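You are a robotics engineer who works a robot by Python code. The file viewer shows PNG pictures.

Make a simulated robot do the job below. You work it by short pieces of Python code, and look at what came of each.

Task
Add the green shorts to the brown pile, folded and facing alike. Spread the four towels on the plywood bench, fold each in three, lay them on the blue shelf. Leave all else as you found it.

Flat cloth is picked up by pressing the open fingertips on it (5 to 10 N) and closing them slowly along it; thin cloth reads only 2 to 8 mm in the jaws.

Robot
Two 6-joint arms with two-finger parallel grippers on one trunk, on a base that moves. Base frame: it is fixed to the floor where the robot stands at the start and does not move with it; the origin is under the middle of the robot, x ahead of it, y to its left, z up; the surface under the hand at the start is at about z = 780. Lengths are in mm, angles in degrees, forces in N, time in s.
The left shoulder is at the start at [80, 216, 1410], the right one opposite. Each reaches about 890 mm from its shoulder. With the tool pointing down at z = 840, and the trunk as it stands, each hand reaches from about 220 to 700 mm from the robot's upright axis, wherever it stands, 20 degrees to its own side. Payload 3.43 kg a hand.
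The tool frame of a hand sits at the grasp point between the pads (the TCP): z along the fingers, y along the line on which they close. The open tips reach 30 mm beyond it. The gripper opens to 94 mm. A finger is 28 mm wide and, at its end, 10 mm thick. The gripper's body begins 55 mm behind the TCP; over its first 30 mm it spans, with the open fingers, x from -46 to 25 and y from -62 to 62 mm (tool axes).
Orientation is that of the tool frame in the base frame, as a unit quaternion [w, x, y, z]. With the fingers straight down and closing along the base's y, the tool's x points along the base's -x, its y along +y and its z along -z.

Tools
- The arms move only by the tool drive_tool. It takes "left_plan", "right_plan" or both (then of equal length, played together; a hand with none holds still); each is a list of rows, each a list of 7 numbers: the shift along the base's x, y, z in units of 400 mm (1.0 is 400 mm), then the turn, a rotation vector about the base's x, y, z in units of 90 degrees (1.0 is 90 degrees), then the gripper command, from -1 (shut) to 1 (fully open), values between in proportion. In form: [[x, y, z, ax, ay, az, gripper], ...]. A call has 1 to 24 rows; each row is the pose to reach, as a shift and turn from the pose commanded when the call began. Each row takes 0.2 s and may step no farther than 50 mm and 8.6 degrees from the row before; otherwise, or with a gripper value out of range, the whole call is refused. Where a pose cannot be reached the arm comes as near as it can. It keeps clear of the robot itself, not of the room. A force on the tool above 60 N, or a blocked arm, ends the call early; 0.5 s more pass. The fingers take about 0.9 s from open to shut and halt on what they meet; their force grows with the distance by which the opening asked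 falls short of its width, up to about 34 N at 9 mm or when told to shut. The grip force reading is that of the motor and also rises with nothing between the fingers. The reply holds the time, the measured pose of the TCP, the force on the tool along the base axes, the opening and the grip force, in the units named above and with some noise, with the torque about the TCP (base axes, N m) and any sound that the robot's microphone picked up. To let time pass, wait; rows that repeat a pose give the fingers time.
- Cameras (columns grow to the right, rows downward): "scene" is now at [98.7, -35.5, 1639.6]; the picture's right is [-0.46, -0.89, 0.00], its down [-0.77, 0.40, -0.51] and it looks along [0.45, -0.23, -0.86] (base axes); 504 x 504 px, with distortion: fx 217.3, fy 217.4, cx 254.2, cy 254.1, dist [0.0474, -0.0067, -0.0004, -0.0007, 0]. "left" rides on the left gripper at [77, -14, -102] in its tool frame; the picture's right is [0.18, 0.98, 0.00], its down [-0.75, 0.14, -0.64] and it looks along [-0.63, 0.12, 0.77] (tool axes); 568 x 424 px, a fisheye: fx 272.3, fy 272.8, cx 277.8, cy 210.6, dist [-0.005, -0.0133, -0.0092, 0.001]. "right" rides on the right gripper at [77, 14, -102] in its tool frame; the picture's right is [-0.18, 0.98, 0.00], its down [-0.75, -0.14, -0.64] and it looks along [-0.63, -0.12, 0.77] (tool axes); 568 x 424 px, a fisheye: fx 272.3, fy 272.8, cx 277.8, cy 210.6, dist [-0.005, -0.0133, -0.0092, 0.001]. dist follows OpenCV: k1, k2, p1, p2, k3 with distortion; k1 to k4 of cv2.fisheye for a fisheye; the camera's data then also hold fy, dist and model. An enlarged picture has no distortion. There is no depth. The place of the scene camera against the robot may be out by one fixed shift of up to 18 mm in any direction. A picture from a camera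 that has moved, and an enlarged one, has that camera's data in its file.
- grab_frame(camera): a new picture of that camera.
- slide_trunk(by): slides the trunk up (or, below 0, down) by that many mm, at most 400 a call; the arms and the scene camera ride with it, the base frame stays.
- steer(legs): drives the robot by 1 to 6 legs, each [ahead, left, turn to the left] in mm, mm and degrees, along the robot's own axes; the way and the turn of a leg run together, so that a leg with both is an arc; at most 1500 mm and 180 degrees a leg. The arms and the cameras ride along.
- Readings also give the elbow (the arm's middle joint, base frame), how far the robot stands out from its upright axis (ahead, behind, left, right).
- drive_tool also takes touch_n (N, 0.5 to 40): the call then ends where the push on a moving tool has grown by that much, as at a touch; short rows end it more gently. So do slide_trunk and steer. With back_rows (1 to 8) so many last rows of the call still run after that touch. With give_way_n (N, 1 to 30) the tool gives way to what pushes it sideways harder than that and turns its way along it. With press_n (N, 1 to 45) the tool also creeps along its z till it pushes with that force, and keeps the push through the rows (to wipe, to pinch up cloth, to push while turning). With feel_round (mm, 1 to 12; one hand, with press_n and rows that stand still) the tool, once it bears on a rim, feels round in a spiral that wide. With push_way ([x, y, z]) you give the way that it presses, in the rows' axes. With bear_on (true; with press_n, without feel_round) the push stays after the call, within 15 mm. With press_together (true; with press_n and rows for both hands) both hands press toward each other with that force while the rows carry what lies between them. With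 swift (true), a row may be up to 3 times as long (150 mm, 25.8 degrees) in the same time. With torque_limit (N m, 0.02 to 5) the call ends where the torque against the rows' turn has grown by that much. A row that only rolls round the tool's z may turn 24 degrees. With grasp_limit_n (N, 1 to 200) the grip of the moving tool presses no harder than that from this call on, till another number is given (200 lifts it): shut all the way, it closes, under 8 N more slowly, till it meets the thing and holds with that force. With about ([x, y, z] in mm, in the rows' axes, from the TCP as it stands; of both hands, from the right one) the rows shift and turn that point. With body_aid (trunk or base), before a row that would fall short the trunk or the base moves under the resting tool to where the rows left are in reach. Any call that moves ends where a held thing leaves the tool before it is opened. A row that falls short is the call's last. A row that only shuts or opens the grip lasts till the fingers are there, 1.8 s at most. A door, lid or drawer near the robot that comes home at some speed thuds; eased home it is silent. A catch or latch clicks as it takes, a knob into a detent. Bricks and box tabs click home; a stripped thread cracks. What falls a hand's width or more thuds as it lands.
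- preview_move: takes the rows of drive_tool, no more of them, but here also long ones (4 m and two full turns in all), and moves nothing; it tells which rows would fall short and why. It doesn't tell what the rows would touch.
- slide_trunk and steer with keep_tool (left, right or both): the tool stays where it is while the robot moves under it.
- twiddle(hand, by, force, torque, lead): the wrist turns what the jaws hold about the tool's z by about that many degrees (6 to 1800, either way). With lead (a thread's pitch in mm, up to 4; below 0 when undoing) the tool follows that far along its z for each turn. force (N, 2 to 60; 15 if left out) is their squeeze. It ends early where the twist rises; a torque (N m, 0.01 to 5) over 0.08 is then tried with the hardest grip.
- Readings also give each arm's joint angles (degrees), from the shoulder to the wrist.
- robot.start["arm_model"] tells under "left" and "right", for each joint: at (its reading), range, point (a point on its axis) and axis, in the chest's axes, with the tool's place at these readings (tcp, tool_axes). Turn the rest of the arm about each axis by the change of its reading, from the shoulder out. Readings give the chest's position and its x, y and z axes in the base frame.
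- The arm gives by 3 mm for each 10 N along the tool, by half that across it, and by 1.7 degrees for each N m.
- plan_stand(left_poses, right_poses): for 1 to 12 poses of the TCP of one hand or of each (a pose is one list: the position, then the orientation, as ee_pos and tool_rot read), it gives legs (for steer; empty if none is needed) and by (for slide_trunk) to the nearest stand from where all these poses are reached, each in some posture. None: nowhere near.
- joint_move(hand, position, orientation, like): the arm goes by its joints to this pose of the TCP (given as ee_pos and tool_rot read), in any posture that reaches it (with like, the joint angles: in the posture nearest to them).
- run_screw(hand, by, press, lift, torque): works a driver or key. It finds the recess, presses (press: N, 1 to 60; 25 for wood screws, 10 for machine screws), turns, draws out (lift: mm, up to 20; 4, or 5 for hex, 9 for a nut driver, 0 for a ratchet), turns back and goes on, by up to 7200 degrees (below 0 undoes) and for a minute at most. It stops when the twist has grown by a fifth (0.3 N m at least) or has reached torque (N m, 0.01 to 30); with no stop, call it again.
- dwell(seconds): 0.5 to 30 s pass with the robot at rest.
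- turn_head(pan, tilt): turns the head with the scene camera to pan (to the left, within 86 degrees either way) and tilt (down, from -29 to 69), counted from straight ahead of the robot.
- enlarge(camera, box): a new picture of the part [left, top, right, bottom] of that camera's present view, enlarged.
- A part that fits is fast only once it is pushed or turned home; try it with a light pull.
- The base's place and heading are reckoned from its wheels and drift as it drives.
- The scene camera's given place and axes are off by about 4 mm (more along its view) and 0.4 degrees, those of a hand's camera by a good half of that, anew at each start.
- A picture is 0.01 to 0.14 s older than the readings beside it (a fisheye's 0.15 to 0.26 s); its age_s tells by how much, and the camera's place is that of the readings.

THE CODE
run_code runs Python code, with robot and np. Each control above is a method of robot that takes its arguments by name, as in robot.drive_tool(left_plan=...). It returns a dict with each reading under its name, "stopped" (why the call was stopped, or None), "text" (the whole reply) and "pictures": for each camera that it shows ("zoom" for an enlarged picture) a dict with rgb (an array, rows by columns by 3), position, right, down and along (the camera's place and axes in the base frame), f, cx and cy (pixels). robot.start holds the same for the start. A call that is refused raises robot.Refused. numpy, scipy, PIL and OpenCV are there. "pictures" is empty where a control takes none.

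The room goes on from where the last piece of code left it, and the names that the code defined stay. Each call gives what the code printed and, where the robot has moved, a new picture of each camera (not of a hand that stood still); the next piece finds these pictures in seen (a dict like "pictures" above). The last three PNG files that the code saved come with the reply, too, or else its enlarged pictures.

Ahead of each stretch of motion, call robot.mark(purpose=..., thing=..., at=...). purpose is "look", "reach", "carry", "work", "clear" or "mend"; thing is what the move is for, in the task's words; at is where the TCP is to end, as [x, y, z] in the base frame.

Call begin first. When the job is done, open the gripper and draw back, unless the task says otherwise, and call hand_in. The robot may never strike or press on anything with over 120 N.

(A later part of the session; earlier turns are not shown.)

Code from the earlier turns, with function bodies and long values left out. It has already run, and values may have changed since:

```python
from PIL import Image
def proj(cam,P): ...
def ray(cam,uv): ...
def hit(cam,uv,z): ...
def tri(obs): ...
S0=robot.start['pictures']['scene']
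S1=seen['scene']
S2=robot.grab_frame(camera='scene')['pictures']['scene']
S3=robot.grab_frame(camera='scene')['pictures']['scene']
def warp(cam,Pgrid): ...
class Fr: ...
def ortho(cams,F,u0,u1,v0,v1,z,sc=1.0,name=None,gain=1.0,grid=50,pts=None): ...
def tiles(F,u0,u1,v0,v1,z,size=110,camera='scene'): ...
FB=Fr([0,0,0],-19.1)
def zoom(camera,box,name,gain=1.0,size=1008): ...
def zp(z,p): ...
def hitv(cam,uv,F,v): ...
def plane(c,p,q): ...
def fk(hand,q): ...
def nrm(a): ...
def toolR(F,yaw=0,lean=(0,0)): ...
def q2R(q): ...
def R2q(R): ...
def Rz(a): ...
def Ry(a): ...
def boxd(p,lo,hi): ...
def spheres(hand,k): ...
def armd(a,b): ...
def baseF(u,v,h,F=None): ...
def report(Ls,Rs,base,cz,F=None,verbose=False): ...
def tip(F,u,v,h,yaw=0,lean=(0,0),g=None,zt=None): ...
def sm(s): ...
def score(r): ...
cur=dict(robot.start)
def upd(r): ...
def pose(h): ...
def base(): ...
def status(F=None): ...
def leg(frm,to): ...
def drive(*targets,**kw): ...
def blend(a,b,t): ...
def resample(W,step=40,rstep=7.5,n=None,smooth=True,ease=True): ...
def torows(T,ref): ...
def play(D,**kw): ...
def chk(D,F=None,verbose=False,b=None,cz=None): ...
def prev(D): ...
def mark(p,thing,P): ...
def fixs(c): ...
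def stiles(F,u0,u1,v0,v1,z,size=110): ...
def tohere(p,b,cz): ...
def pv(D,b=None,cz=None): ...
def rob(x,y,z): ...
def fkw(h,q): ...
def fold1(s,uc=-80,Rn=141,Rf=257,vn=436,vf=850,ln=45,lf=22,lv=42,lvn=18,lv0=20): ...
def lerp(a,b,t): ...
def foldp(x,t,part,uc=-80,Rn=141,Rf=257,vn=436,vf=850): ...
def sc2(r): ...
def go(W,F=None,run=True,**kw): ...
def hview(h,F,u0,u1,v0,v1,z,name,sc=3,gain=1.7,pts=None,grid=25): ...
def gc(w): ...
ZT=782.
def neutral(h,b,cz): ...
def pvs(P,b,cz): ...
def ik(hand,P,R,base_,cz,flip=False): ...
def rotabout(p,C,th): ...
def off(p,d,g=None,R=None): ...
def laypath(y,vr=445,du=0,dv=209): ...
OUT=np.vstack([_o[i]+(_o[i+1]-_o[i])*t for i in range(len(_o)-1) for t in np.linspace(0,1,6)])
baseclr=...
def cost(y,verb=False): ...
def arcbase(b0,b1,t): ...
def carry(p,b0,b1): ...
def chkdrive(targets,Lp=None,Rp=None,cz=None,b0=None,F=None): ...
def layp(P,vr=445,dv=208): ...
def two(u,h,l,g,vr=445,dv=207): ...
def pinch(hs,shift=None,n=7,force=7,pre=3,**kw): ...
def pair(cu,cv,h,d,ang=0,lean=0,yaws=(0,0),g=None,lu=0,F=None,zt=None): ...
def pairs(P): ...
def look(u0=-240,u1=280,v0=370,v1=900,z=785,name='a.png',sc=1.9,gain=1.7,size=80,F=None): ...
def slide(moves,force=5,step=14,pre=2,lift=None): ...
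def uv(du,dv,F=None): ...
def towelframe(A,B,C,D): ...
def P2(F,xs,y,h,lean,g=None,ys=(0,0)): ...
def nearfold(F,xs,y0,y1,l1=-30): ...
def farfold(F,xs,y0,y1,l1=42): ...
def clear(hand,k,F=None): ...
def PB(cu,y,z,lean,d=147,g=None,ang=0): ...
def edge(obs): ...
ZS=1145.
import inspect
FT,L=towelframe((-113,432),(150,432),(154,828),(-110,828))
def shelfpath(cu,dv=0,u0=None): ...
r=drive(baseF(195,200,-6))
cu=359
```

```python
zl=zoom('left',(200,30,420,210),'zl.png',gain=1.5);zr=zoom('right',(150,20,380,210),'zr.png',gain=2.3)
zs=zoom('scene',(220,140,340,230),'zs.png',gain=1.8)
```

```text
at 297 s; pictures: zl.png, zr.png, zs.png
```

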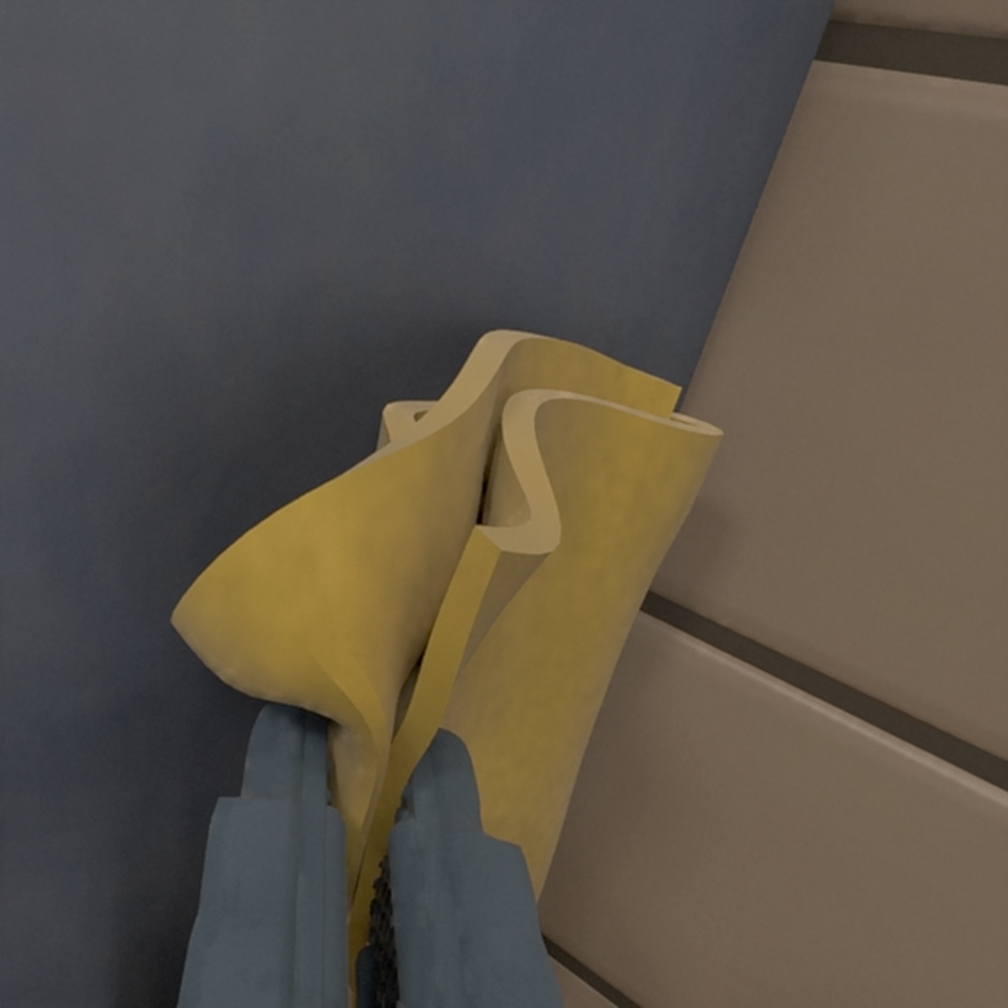

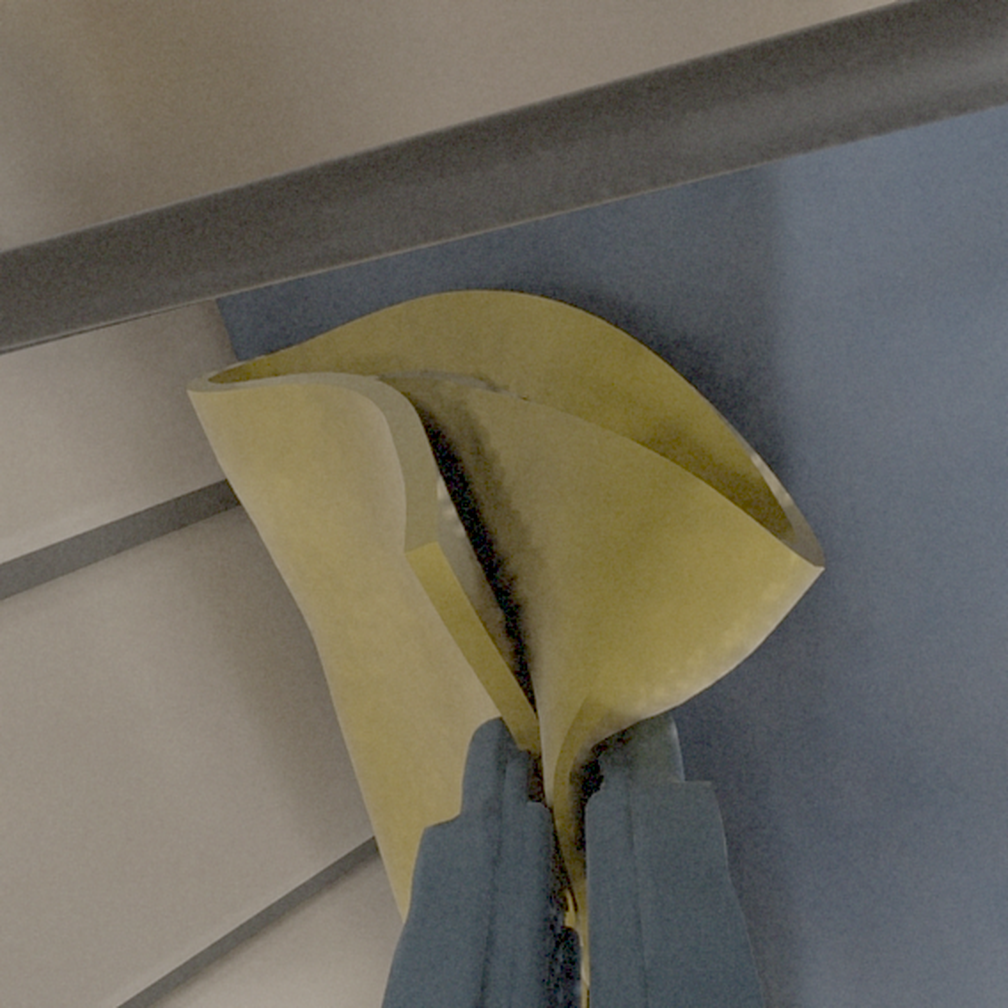

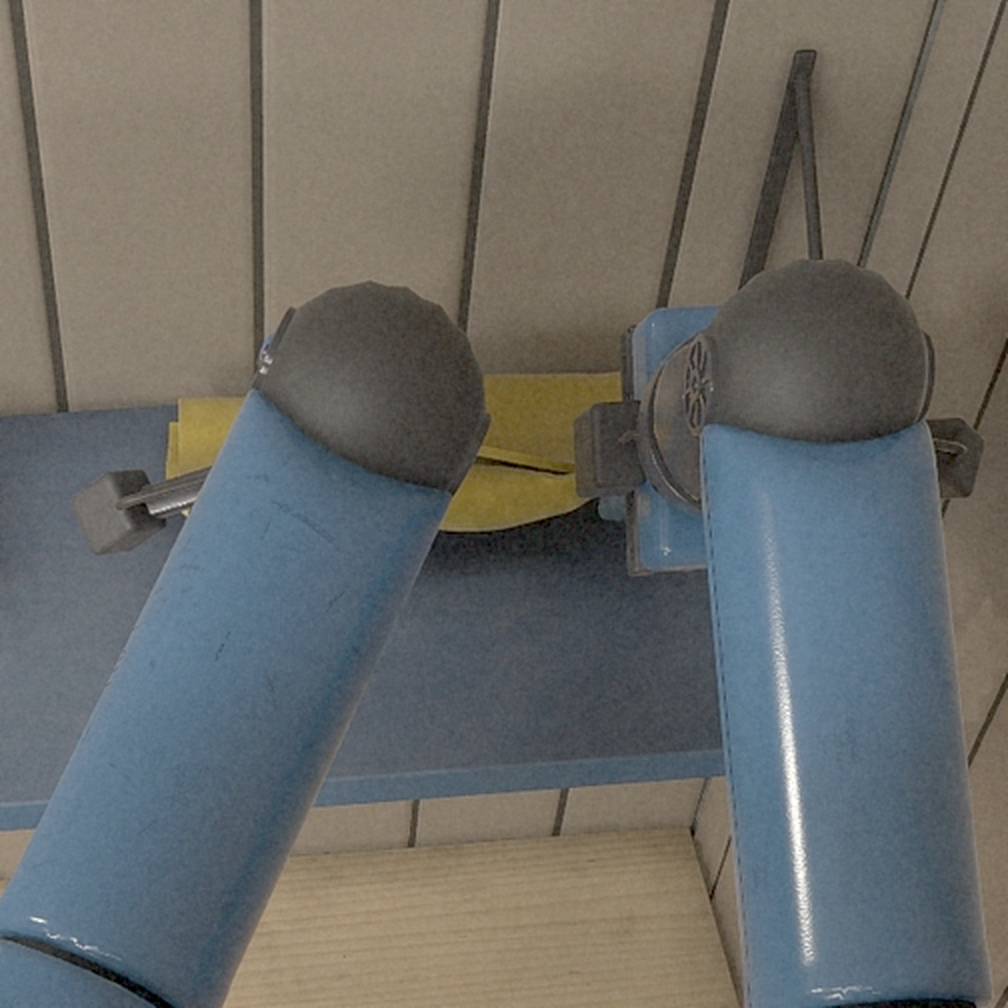

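```python
go(pairs([PB(cu,952,ZS+21,42)]),step=10)
mark('clear','yellow towel',FB.w(cu,800,1260))
play(resample(pairs([PB(cu,952,ZS+24,42,g=30)]),n=3,ease=False))
go(pairs([PB(cu,940,ZS+23,38,g=30),PB(cu,917,ZS+22,34,g=30),PB(cu,887,ZS+23,34,g=30),PB(cu-15,850,ZS+55,36,d=165,g=30),PB(cu-70,760,ZS+70,36,d=200,g=30)]),step=26)
status()
zs=zoom('scene',(200,130,340,250),'zs.png',gain=1.8)
hview('left',FB,180,540,850,1110,ZS+8,'hl.png',sc=2.5)
```

```text
rows 4 L [ 30.  69.  52. 109. 408.] R [ 39. 106.  53.  28. 390.] arms 54.0
rows 10 L [  5.  87.  62. 138. 337.] R [  7. 126.  62.  29. 333.] arms 55.0
t 302.2 base [ 191.  200. 1500.] h -5.8
left tip [ 190.   759.9 1215.2] lean [ 0. 36.] w 30.2 gf 0.1 F [0.9, -1.5, -3.2] q [-27, 21, 0, 123, -20, -111, -70]
right tip [ 390.   759.5 1214.9] lean [-0. 36.] w 30.2 gf 0.0 F [0.8, -0.9, -0.1] q [-10, 18, 0, 126, -2, -108, -88]
at 302 s; pictures: scene, right, left, zs.png, hl.png
```

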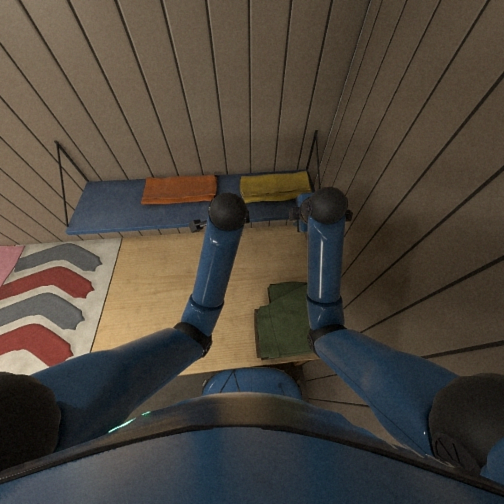

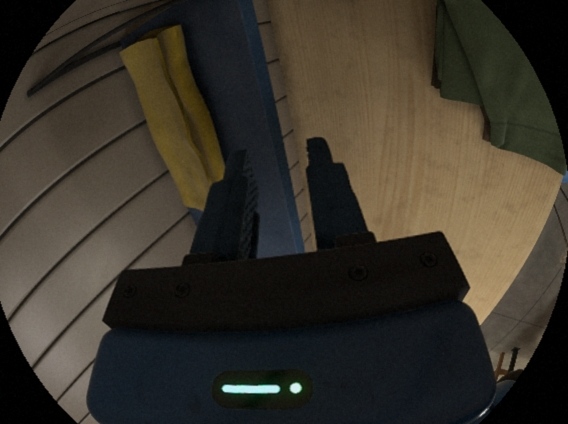

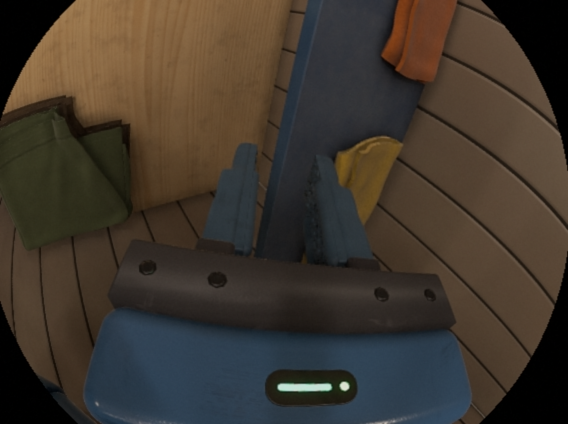

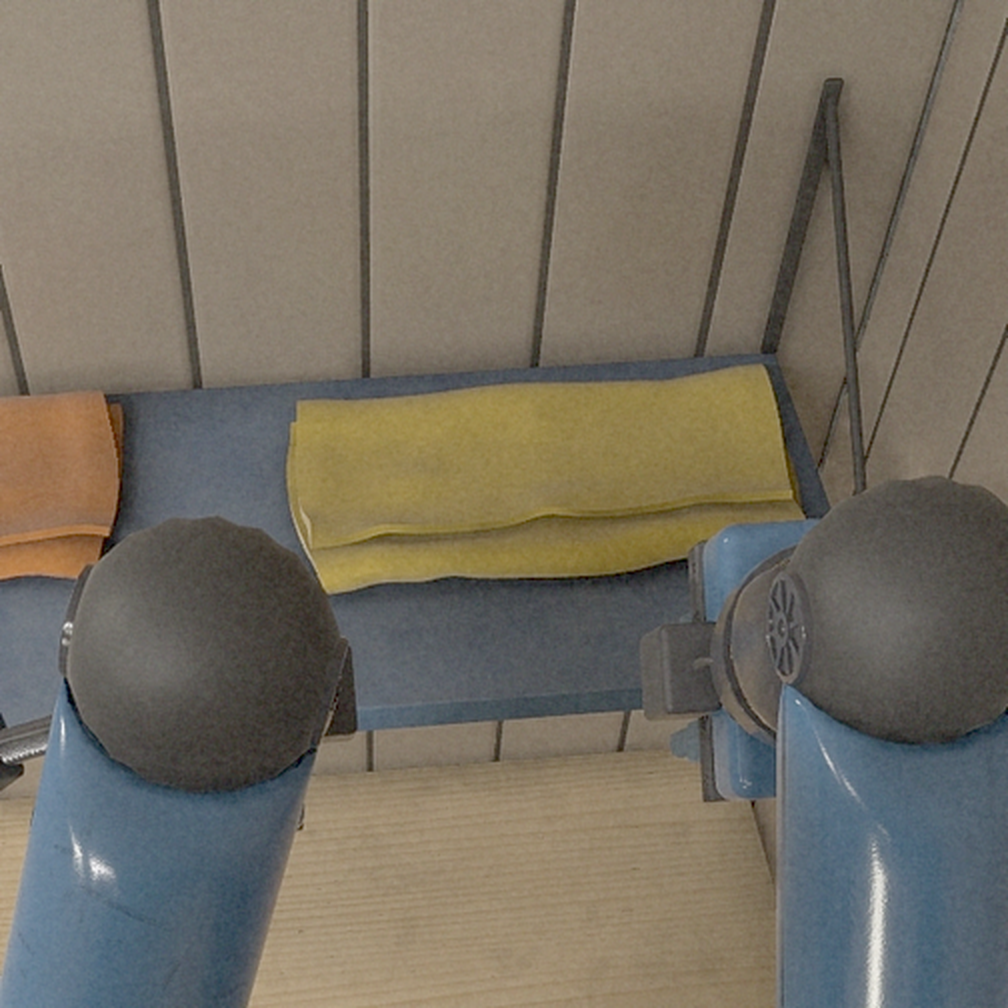

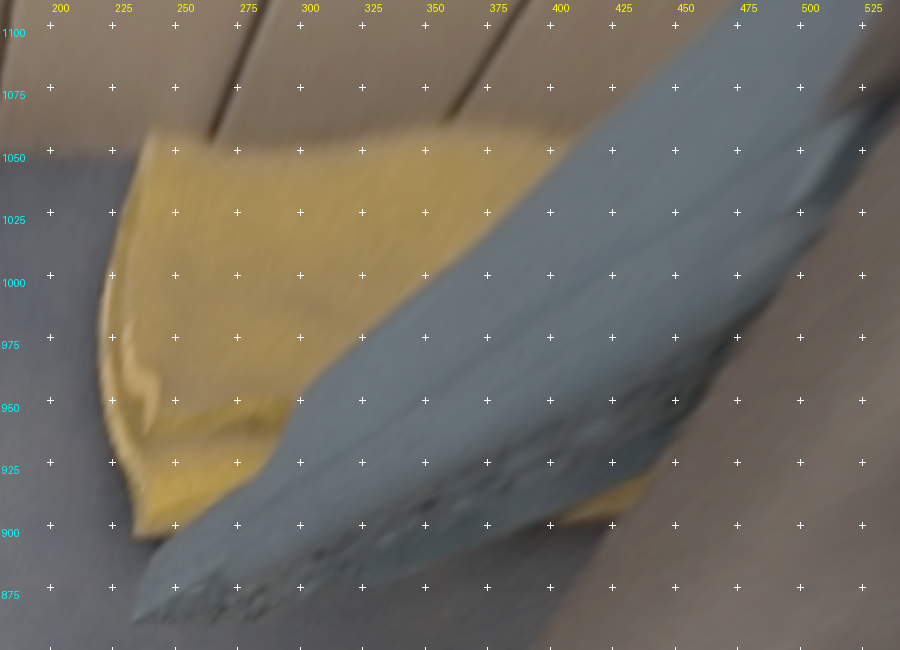

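```python
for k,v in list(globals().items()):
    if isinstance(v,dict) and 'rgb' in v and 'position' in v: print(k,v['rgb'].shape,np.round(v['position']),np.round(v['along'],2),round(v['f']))
print(base())
Image.fromarray(np.clip(255*(S2['rgb']/255.)**(1/1.5),0,255).astype(np.uint8)).resize((1260,1260),Image.LANCZOS).save('s2.png')
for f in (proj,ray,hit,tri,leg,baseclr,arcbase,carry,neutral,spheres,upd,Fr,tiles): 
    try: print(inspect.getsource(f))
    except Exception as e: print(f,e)
```

```text
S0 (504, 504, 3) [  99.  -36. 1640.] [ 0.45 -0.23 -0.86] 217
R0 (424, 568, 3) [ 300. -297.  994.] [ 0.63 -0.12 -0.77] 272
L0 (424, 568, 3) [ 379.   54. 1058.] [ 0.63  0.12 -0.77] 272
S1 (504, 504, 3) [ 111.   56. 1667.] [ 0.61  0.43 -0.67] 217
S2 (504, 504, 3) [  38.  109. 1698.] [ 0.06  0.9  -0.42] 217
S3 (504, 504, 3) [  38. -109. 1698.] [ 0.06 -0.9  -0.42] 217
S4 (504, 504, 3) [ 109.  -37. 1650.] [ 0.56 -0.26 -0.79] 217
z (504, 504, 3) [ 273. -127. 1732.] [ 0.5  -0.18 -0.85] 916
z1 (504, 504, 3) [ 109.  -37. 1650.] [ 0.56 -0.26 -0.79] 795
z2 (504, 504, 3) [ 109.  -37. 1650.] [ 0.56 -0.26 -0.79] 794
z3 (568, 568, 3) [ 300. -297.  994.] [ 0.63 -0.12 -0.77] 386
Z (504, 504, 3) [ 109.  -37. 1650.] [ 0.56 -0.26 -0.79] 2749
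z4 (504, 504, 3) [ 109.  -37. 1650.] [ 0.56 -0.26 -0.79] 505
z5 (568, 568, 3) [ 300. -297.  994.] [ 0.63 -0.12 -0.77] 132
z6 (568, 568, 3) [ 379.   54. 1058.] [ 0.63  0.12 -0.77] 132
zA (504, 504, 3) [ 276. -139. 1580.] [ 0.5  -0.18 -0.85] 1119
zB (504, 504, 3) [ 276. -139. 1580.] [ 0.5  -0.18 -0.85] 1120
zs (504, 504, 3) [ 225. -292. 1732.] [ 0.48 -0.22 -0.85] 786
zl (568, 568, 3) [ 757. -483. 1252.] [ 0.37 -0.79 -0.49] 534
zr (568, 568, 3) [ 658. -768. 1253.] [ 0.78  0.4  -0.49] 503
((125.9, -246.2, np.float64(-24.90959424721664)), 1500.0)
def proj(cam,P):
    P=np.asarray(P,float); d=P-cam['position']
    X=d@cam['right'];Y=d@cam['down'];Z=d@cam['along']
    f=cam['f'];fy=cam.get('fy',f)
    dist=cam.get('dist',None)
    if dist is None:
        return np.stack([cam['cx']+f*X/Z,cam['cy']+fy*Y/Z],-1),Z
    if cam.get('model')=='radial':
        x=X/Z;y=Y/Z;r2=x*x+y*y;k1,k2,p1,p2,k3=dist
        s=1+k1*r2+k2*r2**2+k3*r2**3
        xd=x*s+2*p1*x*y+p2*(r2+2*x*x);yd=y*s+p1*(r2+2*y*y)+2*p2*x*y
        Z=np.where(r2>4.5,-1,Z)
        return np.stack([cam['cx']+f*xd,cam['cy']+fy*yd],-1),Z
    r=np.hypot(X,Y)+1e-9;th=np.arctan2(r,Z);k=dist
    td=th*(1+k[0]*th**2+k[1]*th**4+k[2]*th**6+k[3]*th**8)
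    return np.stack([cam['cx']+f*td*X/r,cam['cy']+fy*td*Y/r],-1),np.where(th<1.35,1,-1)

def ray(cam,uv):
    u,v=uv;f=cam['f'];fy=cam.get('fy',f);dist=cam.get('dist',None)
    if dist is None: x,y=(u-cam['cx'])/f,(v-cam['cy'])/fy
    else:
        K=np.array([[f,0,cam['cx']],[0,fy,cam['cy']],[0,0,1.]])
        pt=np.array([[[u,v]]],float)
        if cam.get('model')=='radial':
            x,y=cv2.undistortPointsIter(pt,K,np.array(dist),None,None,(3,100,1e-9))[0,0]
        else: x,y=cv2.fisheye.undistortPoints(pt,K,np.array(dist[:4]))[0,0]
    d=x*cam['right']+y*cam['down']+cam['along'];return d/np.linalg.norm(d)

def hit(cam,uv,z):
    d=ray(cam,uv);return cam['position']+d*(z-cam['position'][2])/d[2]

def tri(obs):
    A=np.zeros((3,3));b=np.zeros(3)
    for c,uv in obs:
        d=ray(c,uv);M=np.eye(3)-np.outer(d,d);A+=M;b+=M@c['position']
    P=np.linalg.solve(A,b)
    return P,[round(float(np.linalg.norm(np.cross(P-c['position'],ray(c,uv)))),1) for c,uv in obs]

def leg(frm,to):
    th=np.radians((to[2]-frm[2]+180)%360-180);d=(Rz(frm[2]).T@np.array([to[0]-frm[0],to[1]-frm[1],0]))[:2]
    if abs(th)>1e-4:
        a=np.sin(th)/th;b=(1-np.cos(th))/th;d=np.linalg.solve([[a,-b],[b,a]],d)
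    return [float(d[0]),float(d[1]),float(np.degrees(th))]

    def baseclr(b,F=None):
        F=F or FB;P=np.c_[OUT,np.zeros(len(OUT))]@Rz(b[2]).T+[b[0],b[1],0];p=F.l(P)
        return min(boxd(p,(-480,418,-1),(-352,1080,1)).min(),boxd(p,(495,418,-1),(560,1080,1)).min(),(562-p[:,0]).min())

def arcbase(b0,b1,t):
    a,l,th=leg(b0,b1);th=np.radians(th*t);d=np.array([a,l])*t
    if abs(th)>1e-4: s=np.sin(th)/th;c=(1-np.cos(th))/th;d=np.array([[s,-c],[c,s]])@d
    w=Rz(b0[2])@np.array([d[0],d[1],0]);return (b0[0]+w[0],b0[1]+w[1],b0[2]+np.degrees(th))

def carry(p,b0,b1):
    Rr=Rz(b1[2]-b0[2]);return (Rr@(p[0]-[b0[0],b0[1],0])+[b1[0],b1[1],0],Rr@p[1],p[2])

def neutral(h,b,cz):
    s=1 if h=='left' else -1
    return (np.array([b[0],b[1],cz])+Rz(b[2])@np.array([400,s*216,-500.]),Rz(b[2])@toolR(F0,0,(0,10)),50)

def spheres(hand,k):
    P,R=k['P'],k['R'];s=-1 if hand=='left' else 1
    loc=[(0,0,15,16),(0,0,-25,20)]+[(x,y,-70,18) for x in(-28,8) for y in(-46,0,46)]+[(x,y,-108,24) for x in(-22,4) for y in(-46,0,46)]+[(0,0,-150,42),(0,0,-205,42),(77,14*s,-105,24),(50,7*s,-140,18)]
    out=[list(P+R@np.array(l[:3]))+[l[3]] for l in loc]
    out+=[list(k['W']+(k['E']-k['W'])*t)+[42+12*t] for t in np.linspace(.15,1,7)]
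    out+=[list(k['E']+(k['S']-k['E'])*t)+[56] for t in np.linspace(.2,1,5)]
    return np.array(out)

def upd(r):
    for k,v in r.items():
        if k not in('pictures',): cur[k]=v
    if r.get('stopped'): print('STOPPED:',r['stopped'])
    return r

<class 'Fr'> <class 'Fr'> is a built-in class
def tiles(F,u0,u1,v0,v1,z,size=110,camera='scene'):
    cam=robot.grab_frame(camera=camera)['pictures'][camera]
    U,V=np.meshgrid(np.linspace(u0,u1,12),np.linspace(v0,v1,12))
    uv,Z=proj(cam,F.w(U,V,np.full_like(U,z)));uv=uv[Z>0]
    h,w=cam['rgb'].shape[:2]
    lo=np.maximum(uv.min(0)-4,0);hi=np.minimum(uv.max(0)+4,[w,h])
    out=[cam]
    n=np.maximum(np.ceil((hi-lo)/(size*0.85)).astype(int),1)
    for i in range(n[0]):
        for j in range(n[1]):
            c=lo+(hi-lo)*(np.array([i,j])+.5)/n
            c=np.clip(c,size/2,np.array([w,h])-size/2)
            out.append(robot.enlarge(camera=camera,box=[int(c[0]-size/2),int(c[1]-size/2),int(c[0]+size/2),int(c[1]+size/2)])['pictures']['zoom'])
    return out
at 302 s; pictures: s2.png
```

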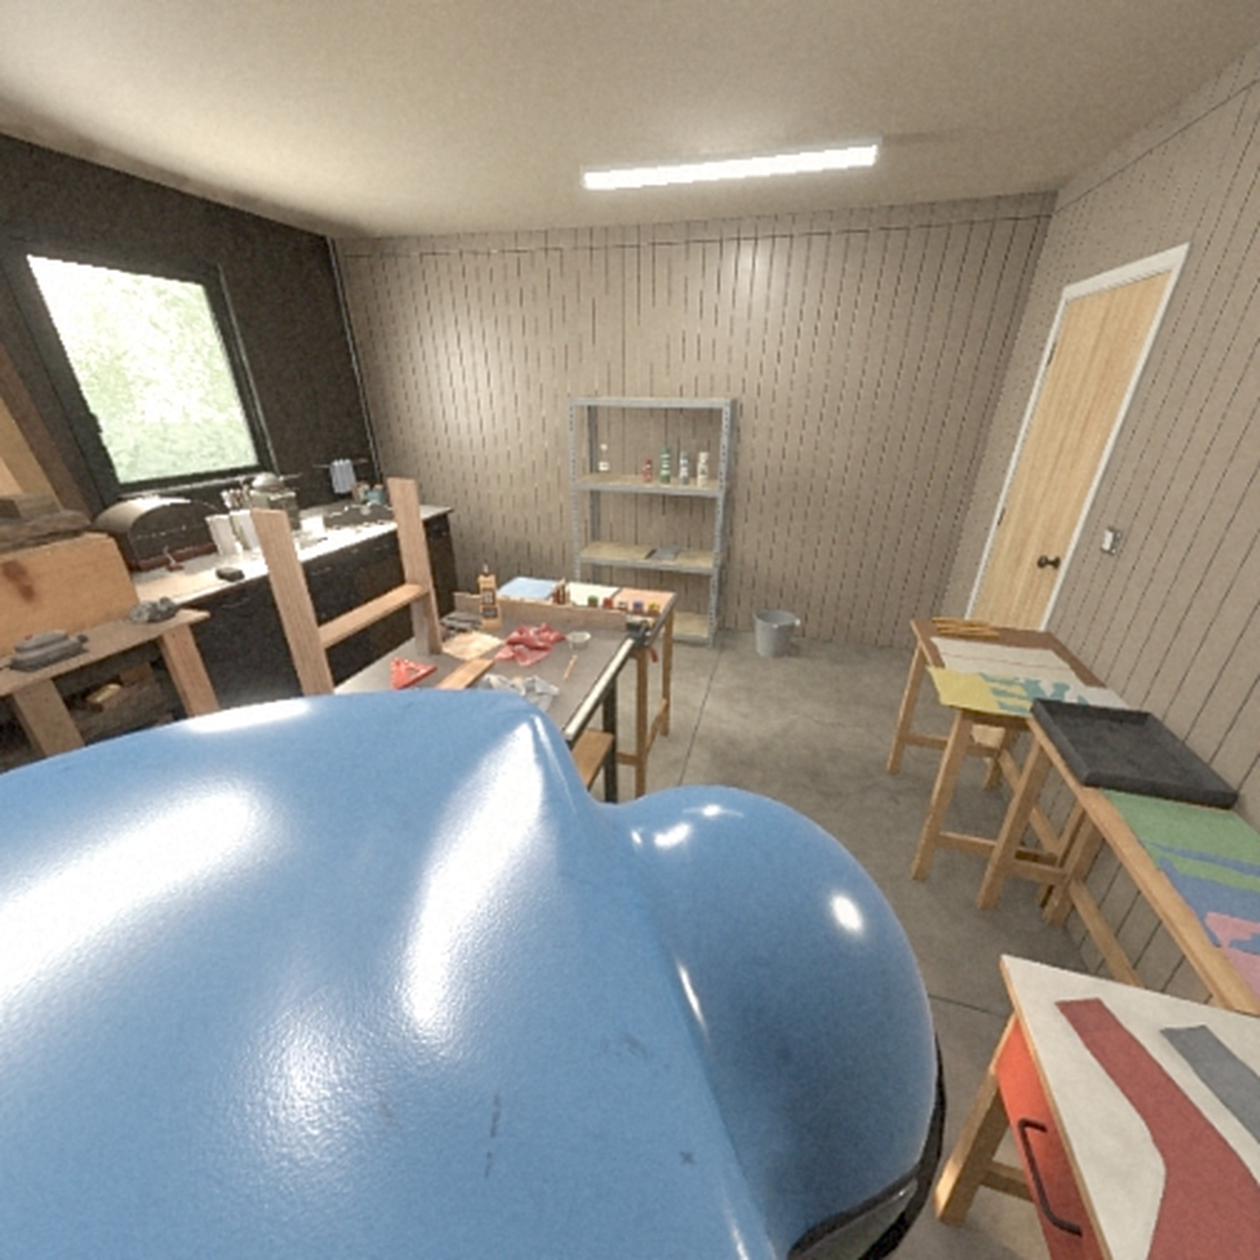

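```python
k=2.5
def s2(p,z): return FB.l(hit(S2,((p[0]+.5)/k-.5,(p[1]+.5)/k-.5),z)).round()
for z in (800,860,900):
    print(z,'edge',s2((634,640),z),s2((566,735),z),'red',s2((530,645),z),'grey',s2((515,688),z),'cup',s2((578,642),z),'frame',s2((432,655),z))
print('floor legs',s2((641,795),0),s2((665,735),0),s2((918,878),0),s2((985,908),0),s2((893,773),0),s2((945,1222),0))
print('sock corner',s2((1002,957),780))
print(np.hypot(*OUT.T).max(),OUT.round()[::3].tolist())
ortho([S3,S2,S1,S0],FB,-2600,700,-1700,1200,800,0.38,'map.png',gain=1.5,grid=200)
Image.fromarray(np.clip(255*(S3['rgb']/255.)**(1/1.5),0,255).astype(np.uint8)).resize((900,900),Image.LANCZOS).save('s3.png')
```

```text
800 edge [-1941.  -500.   800.] [-1291.  -520.   800.] red [-1797.  -867.   800.] grey [-1491.  -777.   800.] cup [-1868.  -702.   800.] frame [-1629. -1172.   800.]
860 edge [-1819.  -466.   860.] [-1212.  -486.   860.] red [-1684.  -809.   860.] grey [-1399.  -725.   860.] cup [-1751.  -655.   860.] frame [-1528. -1094.   860.]
900 edge [-1738.  -444.   900.] [-1160.  -462.   900.] red [-1609.  -771.   900.] grey [-1338.  -690.   900.] cup [-1673.  -624.   900.] frame [-1461. -1042.   900.]
floor legs [-1994.  -483.    -0.] [-2474.  -476.     0.] [-1837.   631.     0.] [-1764.   830.     0.] [-2462.   637.     0.] [-866.  502.    0.]
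sock corner [-907.  447.  780.]
376.4306044943742 [[255.0, 0.0], [255.0, 90.0], [255.0, 150.0], [243.0, 198.0], [235.0, 230.0], [205.0, 272.0], [185.0, 300.0], [74.0, 309.0], [0.0, 315.0], [-120.0, 306.0], [-200.0, 300.0], [-254.0, 264.0], [-290.0, 240.0], [-317.0, 180.0], [-335.0, 140.0], [-335.0, 56.0], [-335.0, 0.0], [-335.0, 0.0], [-335.0, -0.0], [-335.0, -84.0], [-335.0, -140.0], [-308.0, -200.0], [-290.0, -240.0], [-236.0, -276.0], [-200.0, -300.0], [-80.0, -309.0], [0.0, -315.0], [111.0, -306.0], [185.0, -300.0], [215.0, -258.0], [235.0, -230.0], [247.0, -182.0], [255.0, -150.0], [255.0, -60.0]]
at 302 s; pictures: map.png, s3.png
```

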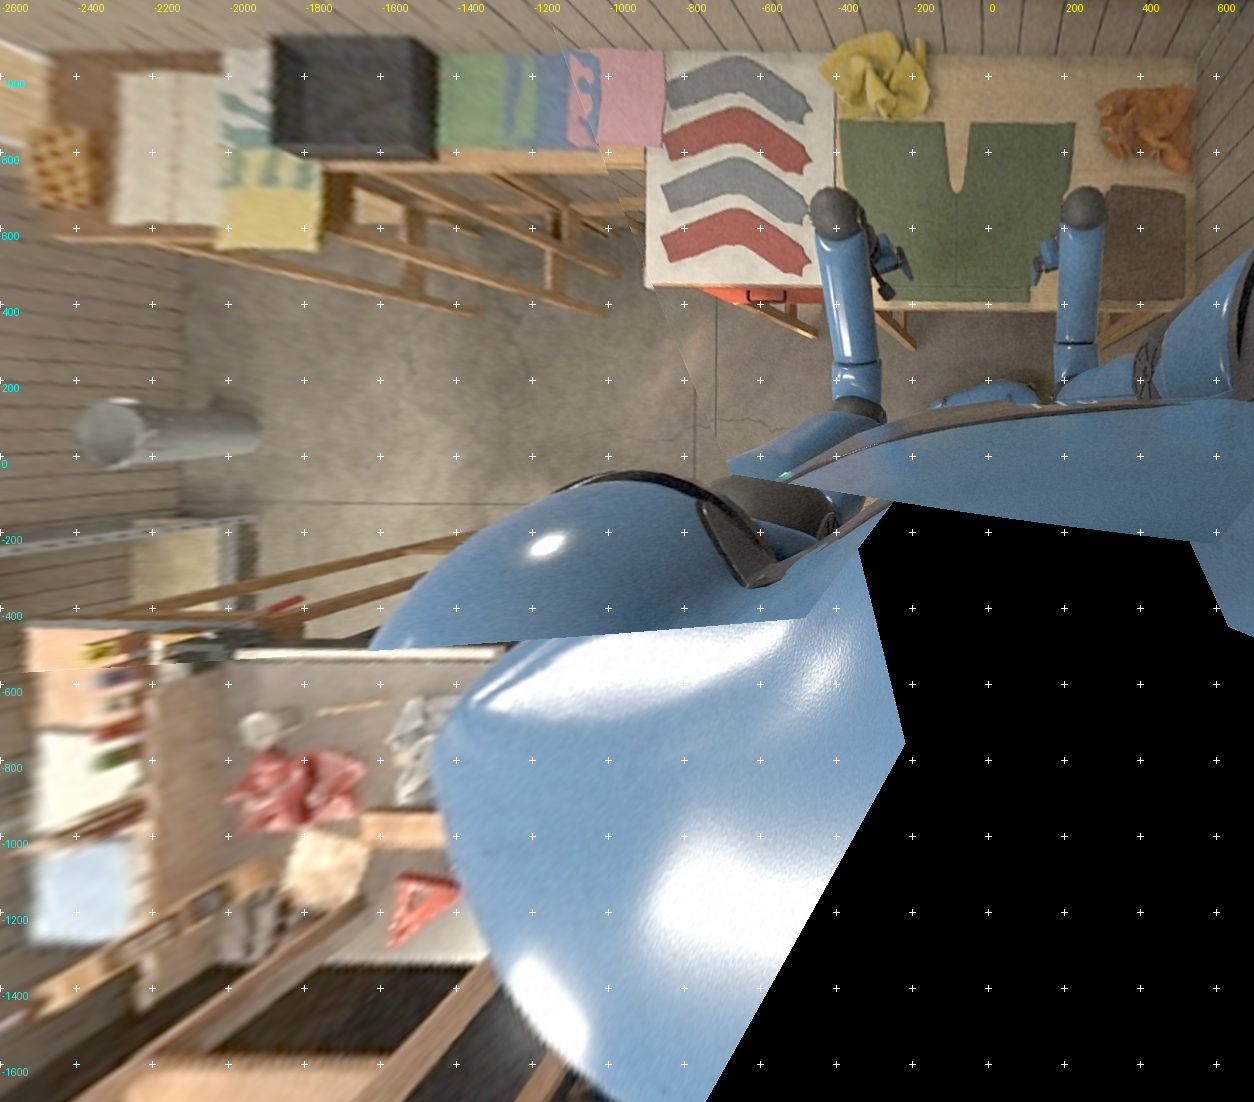

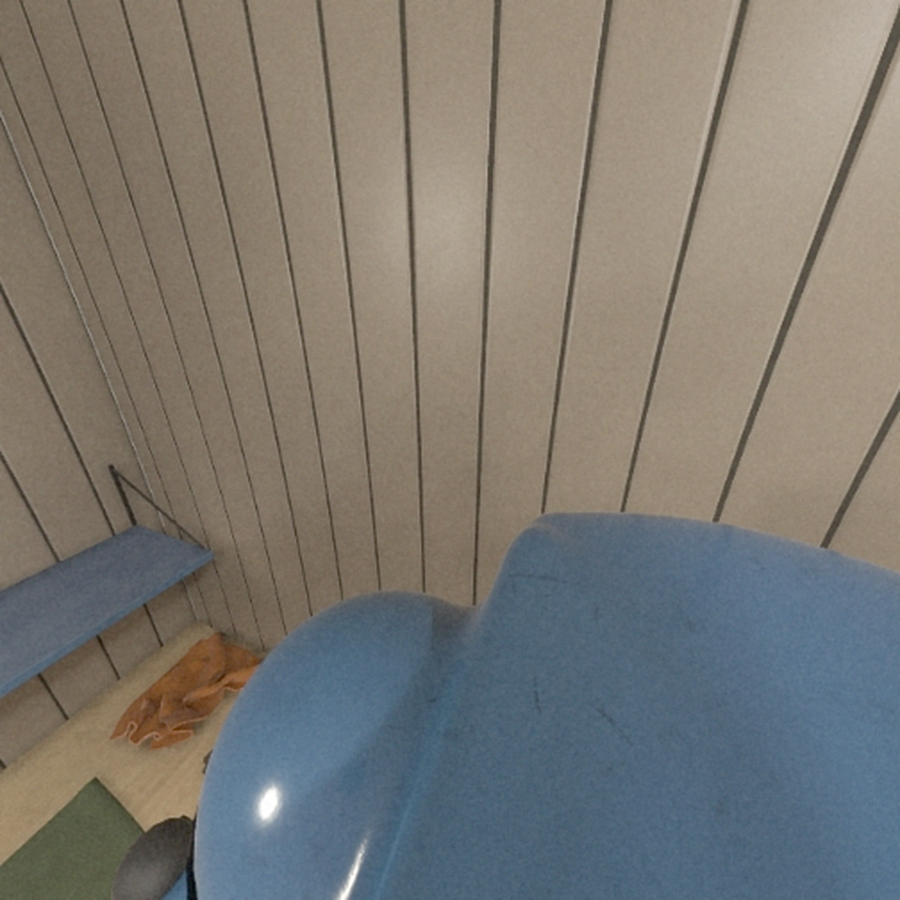

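```python
def Fb(b=None):
    b=b or base()[0];return Fr([b[0],b[1],0],b[2])
Fr0=Fb()
T={'left':[tip(Fr0,-170,470,1150-ZT,-65,(0,28),44),tip(Fr0,-225,400,1050-ZT,-45,(0,18),44)],'right':[tip(Fr0,170,470,1150-ZT,65,(0,28),44),tip(Fr0,205,400,1050-ZT,45,(0,18),44)]}
D=go(T,run=False)
tg=[baseF(60,70,35),baseF(-120,35,100)]
chkdrive(tg,Lp=T['left'][-1],Rp=T['right'][-1])
mark('reach','grey and red towels on the saw table',FB.w(-1400,-720,1000))
play(D)
r=drive(*tg);print(r['stopped']);status()
SA=fixs(robot.grab_frame(camera='scene')['pictures']['scene'])
Image.fromarray(np.clip(255*(SA['rgb']/255.)**(1/1.4),0,255).astype(np.uint8)).resize((1260,1260),Image.LANCZOS).save('sa.png')
```

```text
rows 9 L [  2. 301. 167. 326. 306.] R [  4. 314. 168.  68. 313.] arms 118.0
drive: L [175. 427. 327.] R [204.  68. 316.] base 40
None
t 310.0 base [-119.   36. 1500.] h 99.7
left tip [-475.1 -253.7 1050.4] lean [-18.  -3.] w 43.8 gf 0.1 F [0.0, 0.8, -1.8] q [2, -12, 0, 134, 0, -104, -47]
right tip [-548.   169.5 1050.4] lean [-18.  -3.] w 42.2 gf 0.0 F [1.3, 0.7, -0.9] q [-3, -12, 0, 134, -1, -104, -43]
at 310 s; pictures: scene, right, left, sa.png
```

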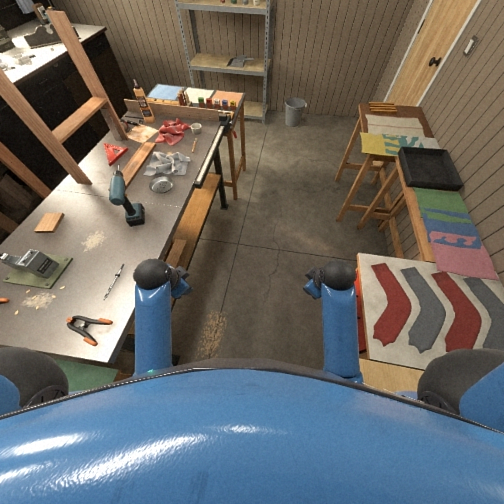

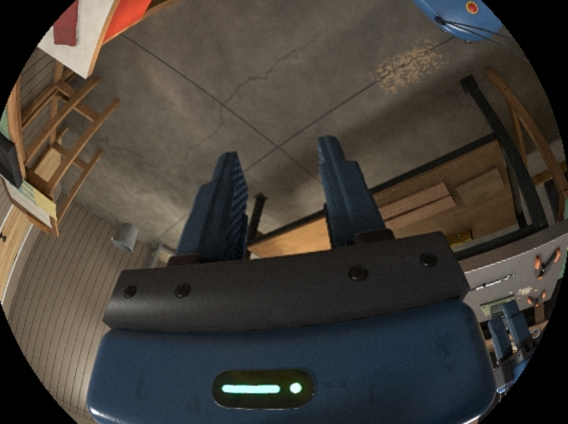

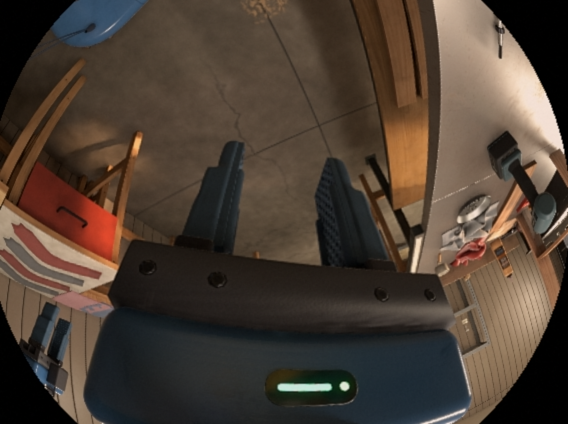

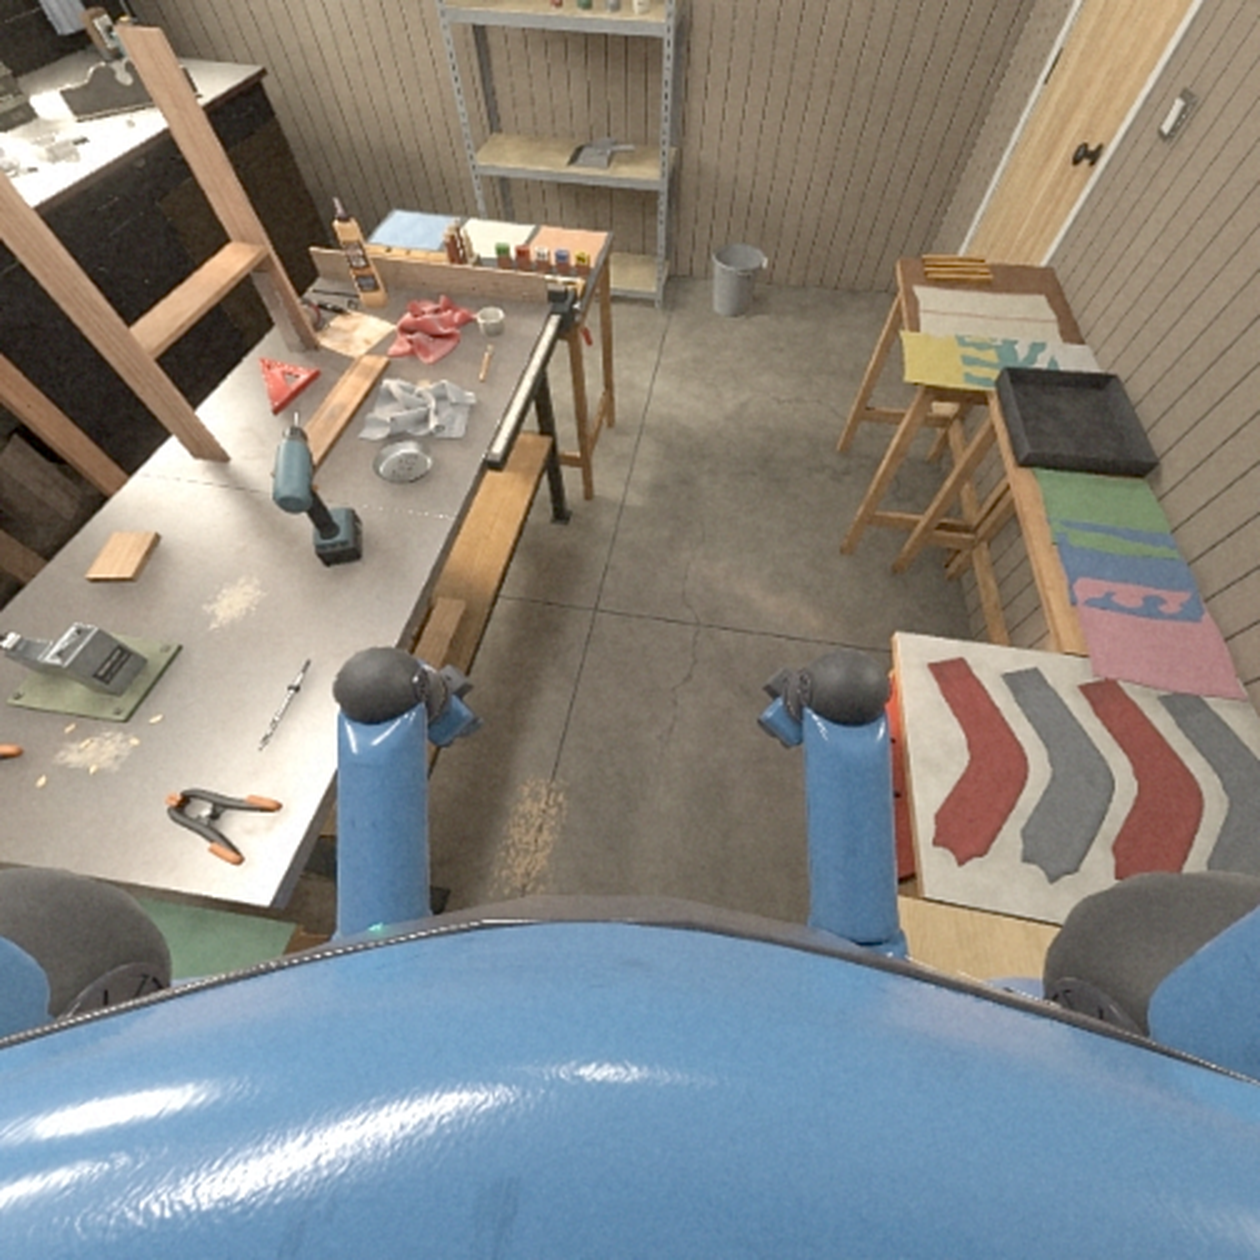

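```python
ZA=fixs(zoom('scene',(120,90,240,210),'za.png',gain=1.2))
def sa(p): return ((p[0]+.5)/2.5-.5,(p[1]+.5)/2.5-.5)
S2f=dict(S2)
for nm,a,b in (('cup',(578,637),(491,315)),('glue top',(486,566),(337,199)),('sq tip',(391,688),(276,412)),('sq2',(437,667),(319,372)),('frame top',(400,481),(143,29))):
    P,e=tri([(S2,sa(a)),(SA,sa(b))]);print(nm,FB.l(P).round(),e)
for z in (820,860):
    print(z,[FB.l(hit(SA,sa(p),z)).round()[:2].tolist() for p in ((272,906),(395,648),(490,462),(553,318))])
print('floor',[FB.l(hit(SA,sa(p),0)).round()[:2].tolist() for p in ((561,520),(588,497),(440,905),(848,553),(900,572),(540,785),(500,890),(560,800))])
```

```text
cup [-1814.  -680.   849.] [1.0, 1.0]
glue top [-1772. -1000.  1110.] [4.7, 4.7]
sq tip [-1147.  -933.   967.] [7.1, 7.1]
sq2 [-1347.  -945.   929.] [0.6, 0.6]
frame top [-1635. -1177.  1409.] [0.4, 0.4]
820 [[-245.0, -523.0], [-695.0, -528.0], [-1237.0, -511.0], [-1886.0, -515.0]]
860 [[-244.0, -499.0], [-675.0, -504.0], [-1193.0, -487.0], [-1814.0, -491.0]]
floor [[-1836.0, -580.0], [-1992.0, -495.0], [-325.0, -555.0], [-1853.0, 635.0], [-1784.0, 835.0], [-700.0, -367.0], [-388.0, -400.0], [-665.0, -293.0]]
at 310 s; pictures: za.png
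```

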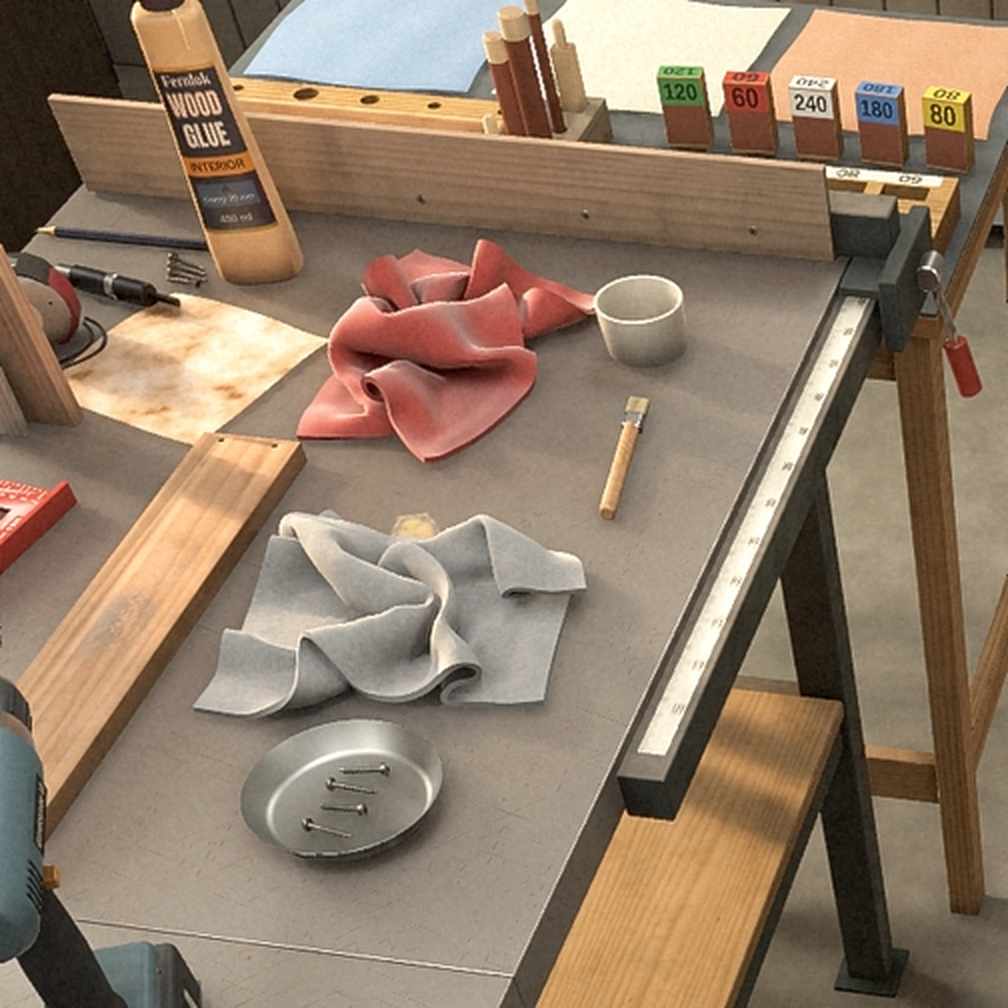

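```python
OBS={'saw':((-2100,-1400),(-240,-518)),'rail':((-2050,-600),(-1220,-475)),'handle':((-2100,-600),(-1900,-400)),'green':((-240,-1400),(565,-470)),'socks':((-910,400),(-400,1080)),'walltab':((-2600,590),(-1750,1080)),'walltab2':((-1750,740),(-910,1080)),'legR':((495,418),(560,1080)),'legL':((-480,418),(-352,1080)),'wall':((562,-1400),(700,1080))}
def route(targets,b0=None):
    a=b0 or base()[0];res={}
    for t_ in targets:
        for t in np.linspace(0,1,25):
            bb=arcbase(a,t_,t);P=np.c_[OUT,np.zeros(len(OUT))]@Rz(bb[2]).T+[bb[0],bb[1],0];p=FB.l(P)
            for k,(lo,hi) in OBS.items(): res[k]=min(res.get(k,1e9),boxd(p,(*lo,-1),(*hi,1)).min())
        a=t_
    print({k:round(v) for k,v in res.items() if v<300})
tg=[baseF(-450,45,90),baseF(-1200,45,92),baseF(-1620,-185,180)]
route(tg)
r=drive(*tg);print(r['stopped']);status()
SB=fixs(robot.grab_frame(camera='scene')['pictures']['scene'])
```

```text
{'saw': 78, 'rail': 35, 'handle': 13, 'green': 179, 'socks': 37, 'walltab': 292, 'legL': 58}
None
t 323.4 base [-1581.  -179.  1500.] h 179.7
left tip [-1358.5  -580.2  1050.5] lean [  0. -18.] w 43.8 gf 0.0 F [-0.8, 0.2, -2.1] q [2, -12, 0, 134, 0, -104, -47]
right tip [-1788.1  -578.7  1050.8] lean [ -0. -18.] w 42.2 gf 0.0 F [0.1, 1.0, -0.8] q [-3, -12, 0, 134, -1, -104, -43]
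at 323 s; pictures: scene, right, left
```

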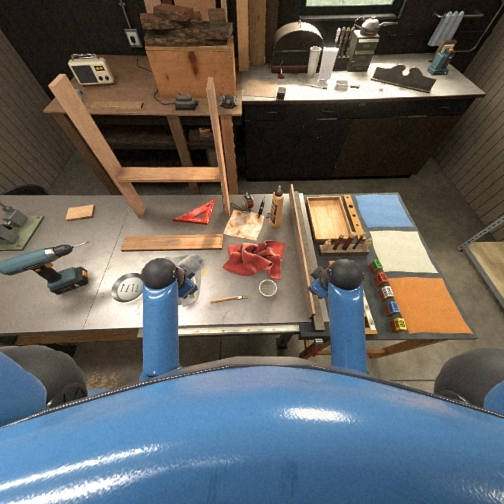

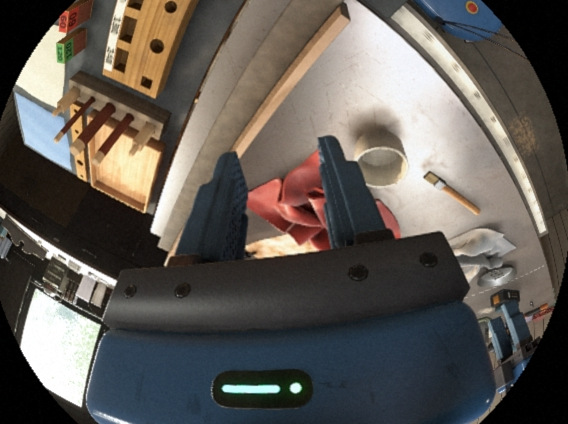

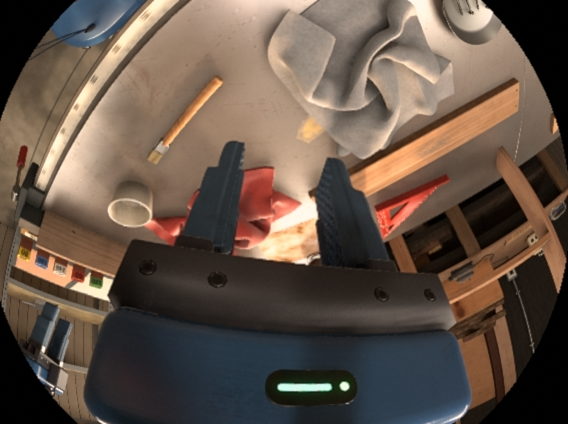

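```python
FS=Fb()
ZB=fixs(zoom('scene',(190,205,300,315),'zb.png',gain=1.2))
ZL=zoom('left',(240,0,480,200),'zl.png',gain=1.0)
LB=robot.grab_frame(camera='left')['pictures']['left'];RB=robot.grab_frame(camera='right')['pictures']['right']
ZL2=zoom('left',(90,50,320,280),'zl2.png',gain=1.0)
```

```text
at 323 s; pictures: zb.png, zl.png, zl2.png
```

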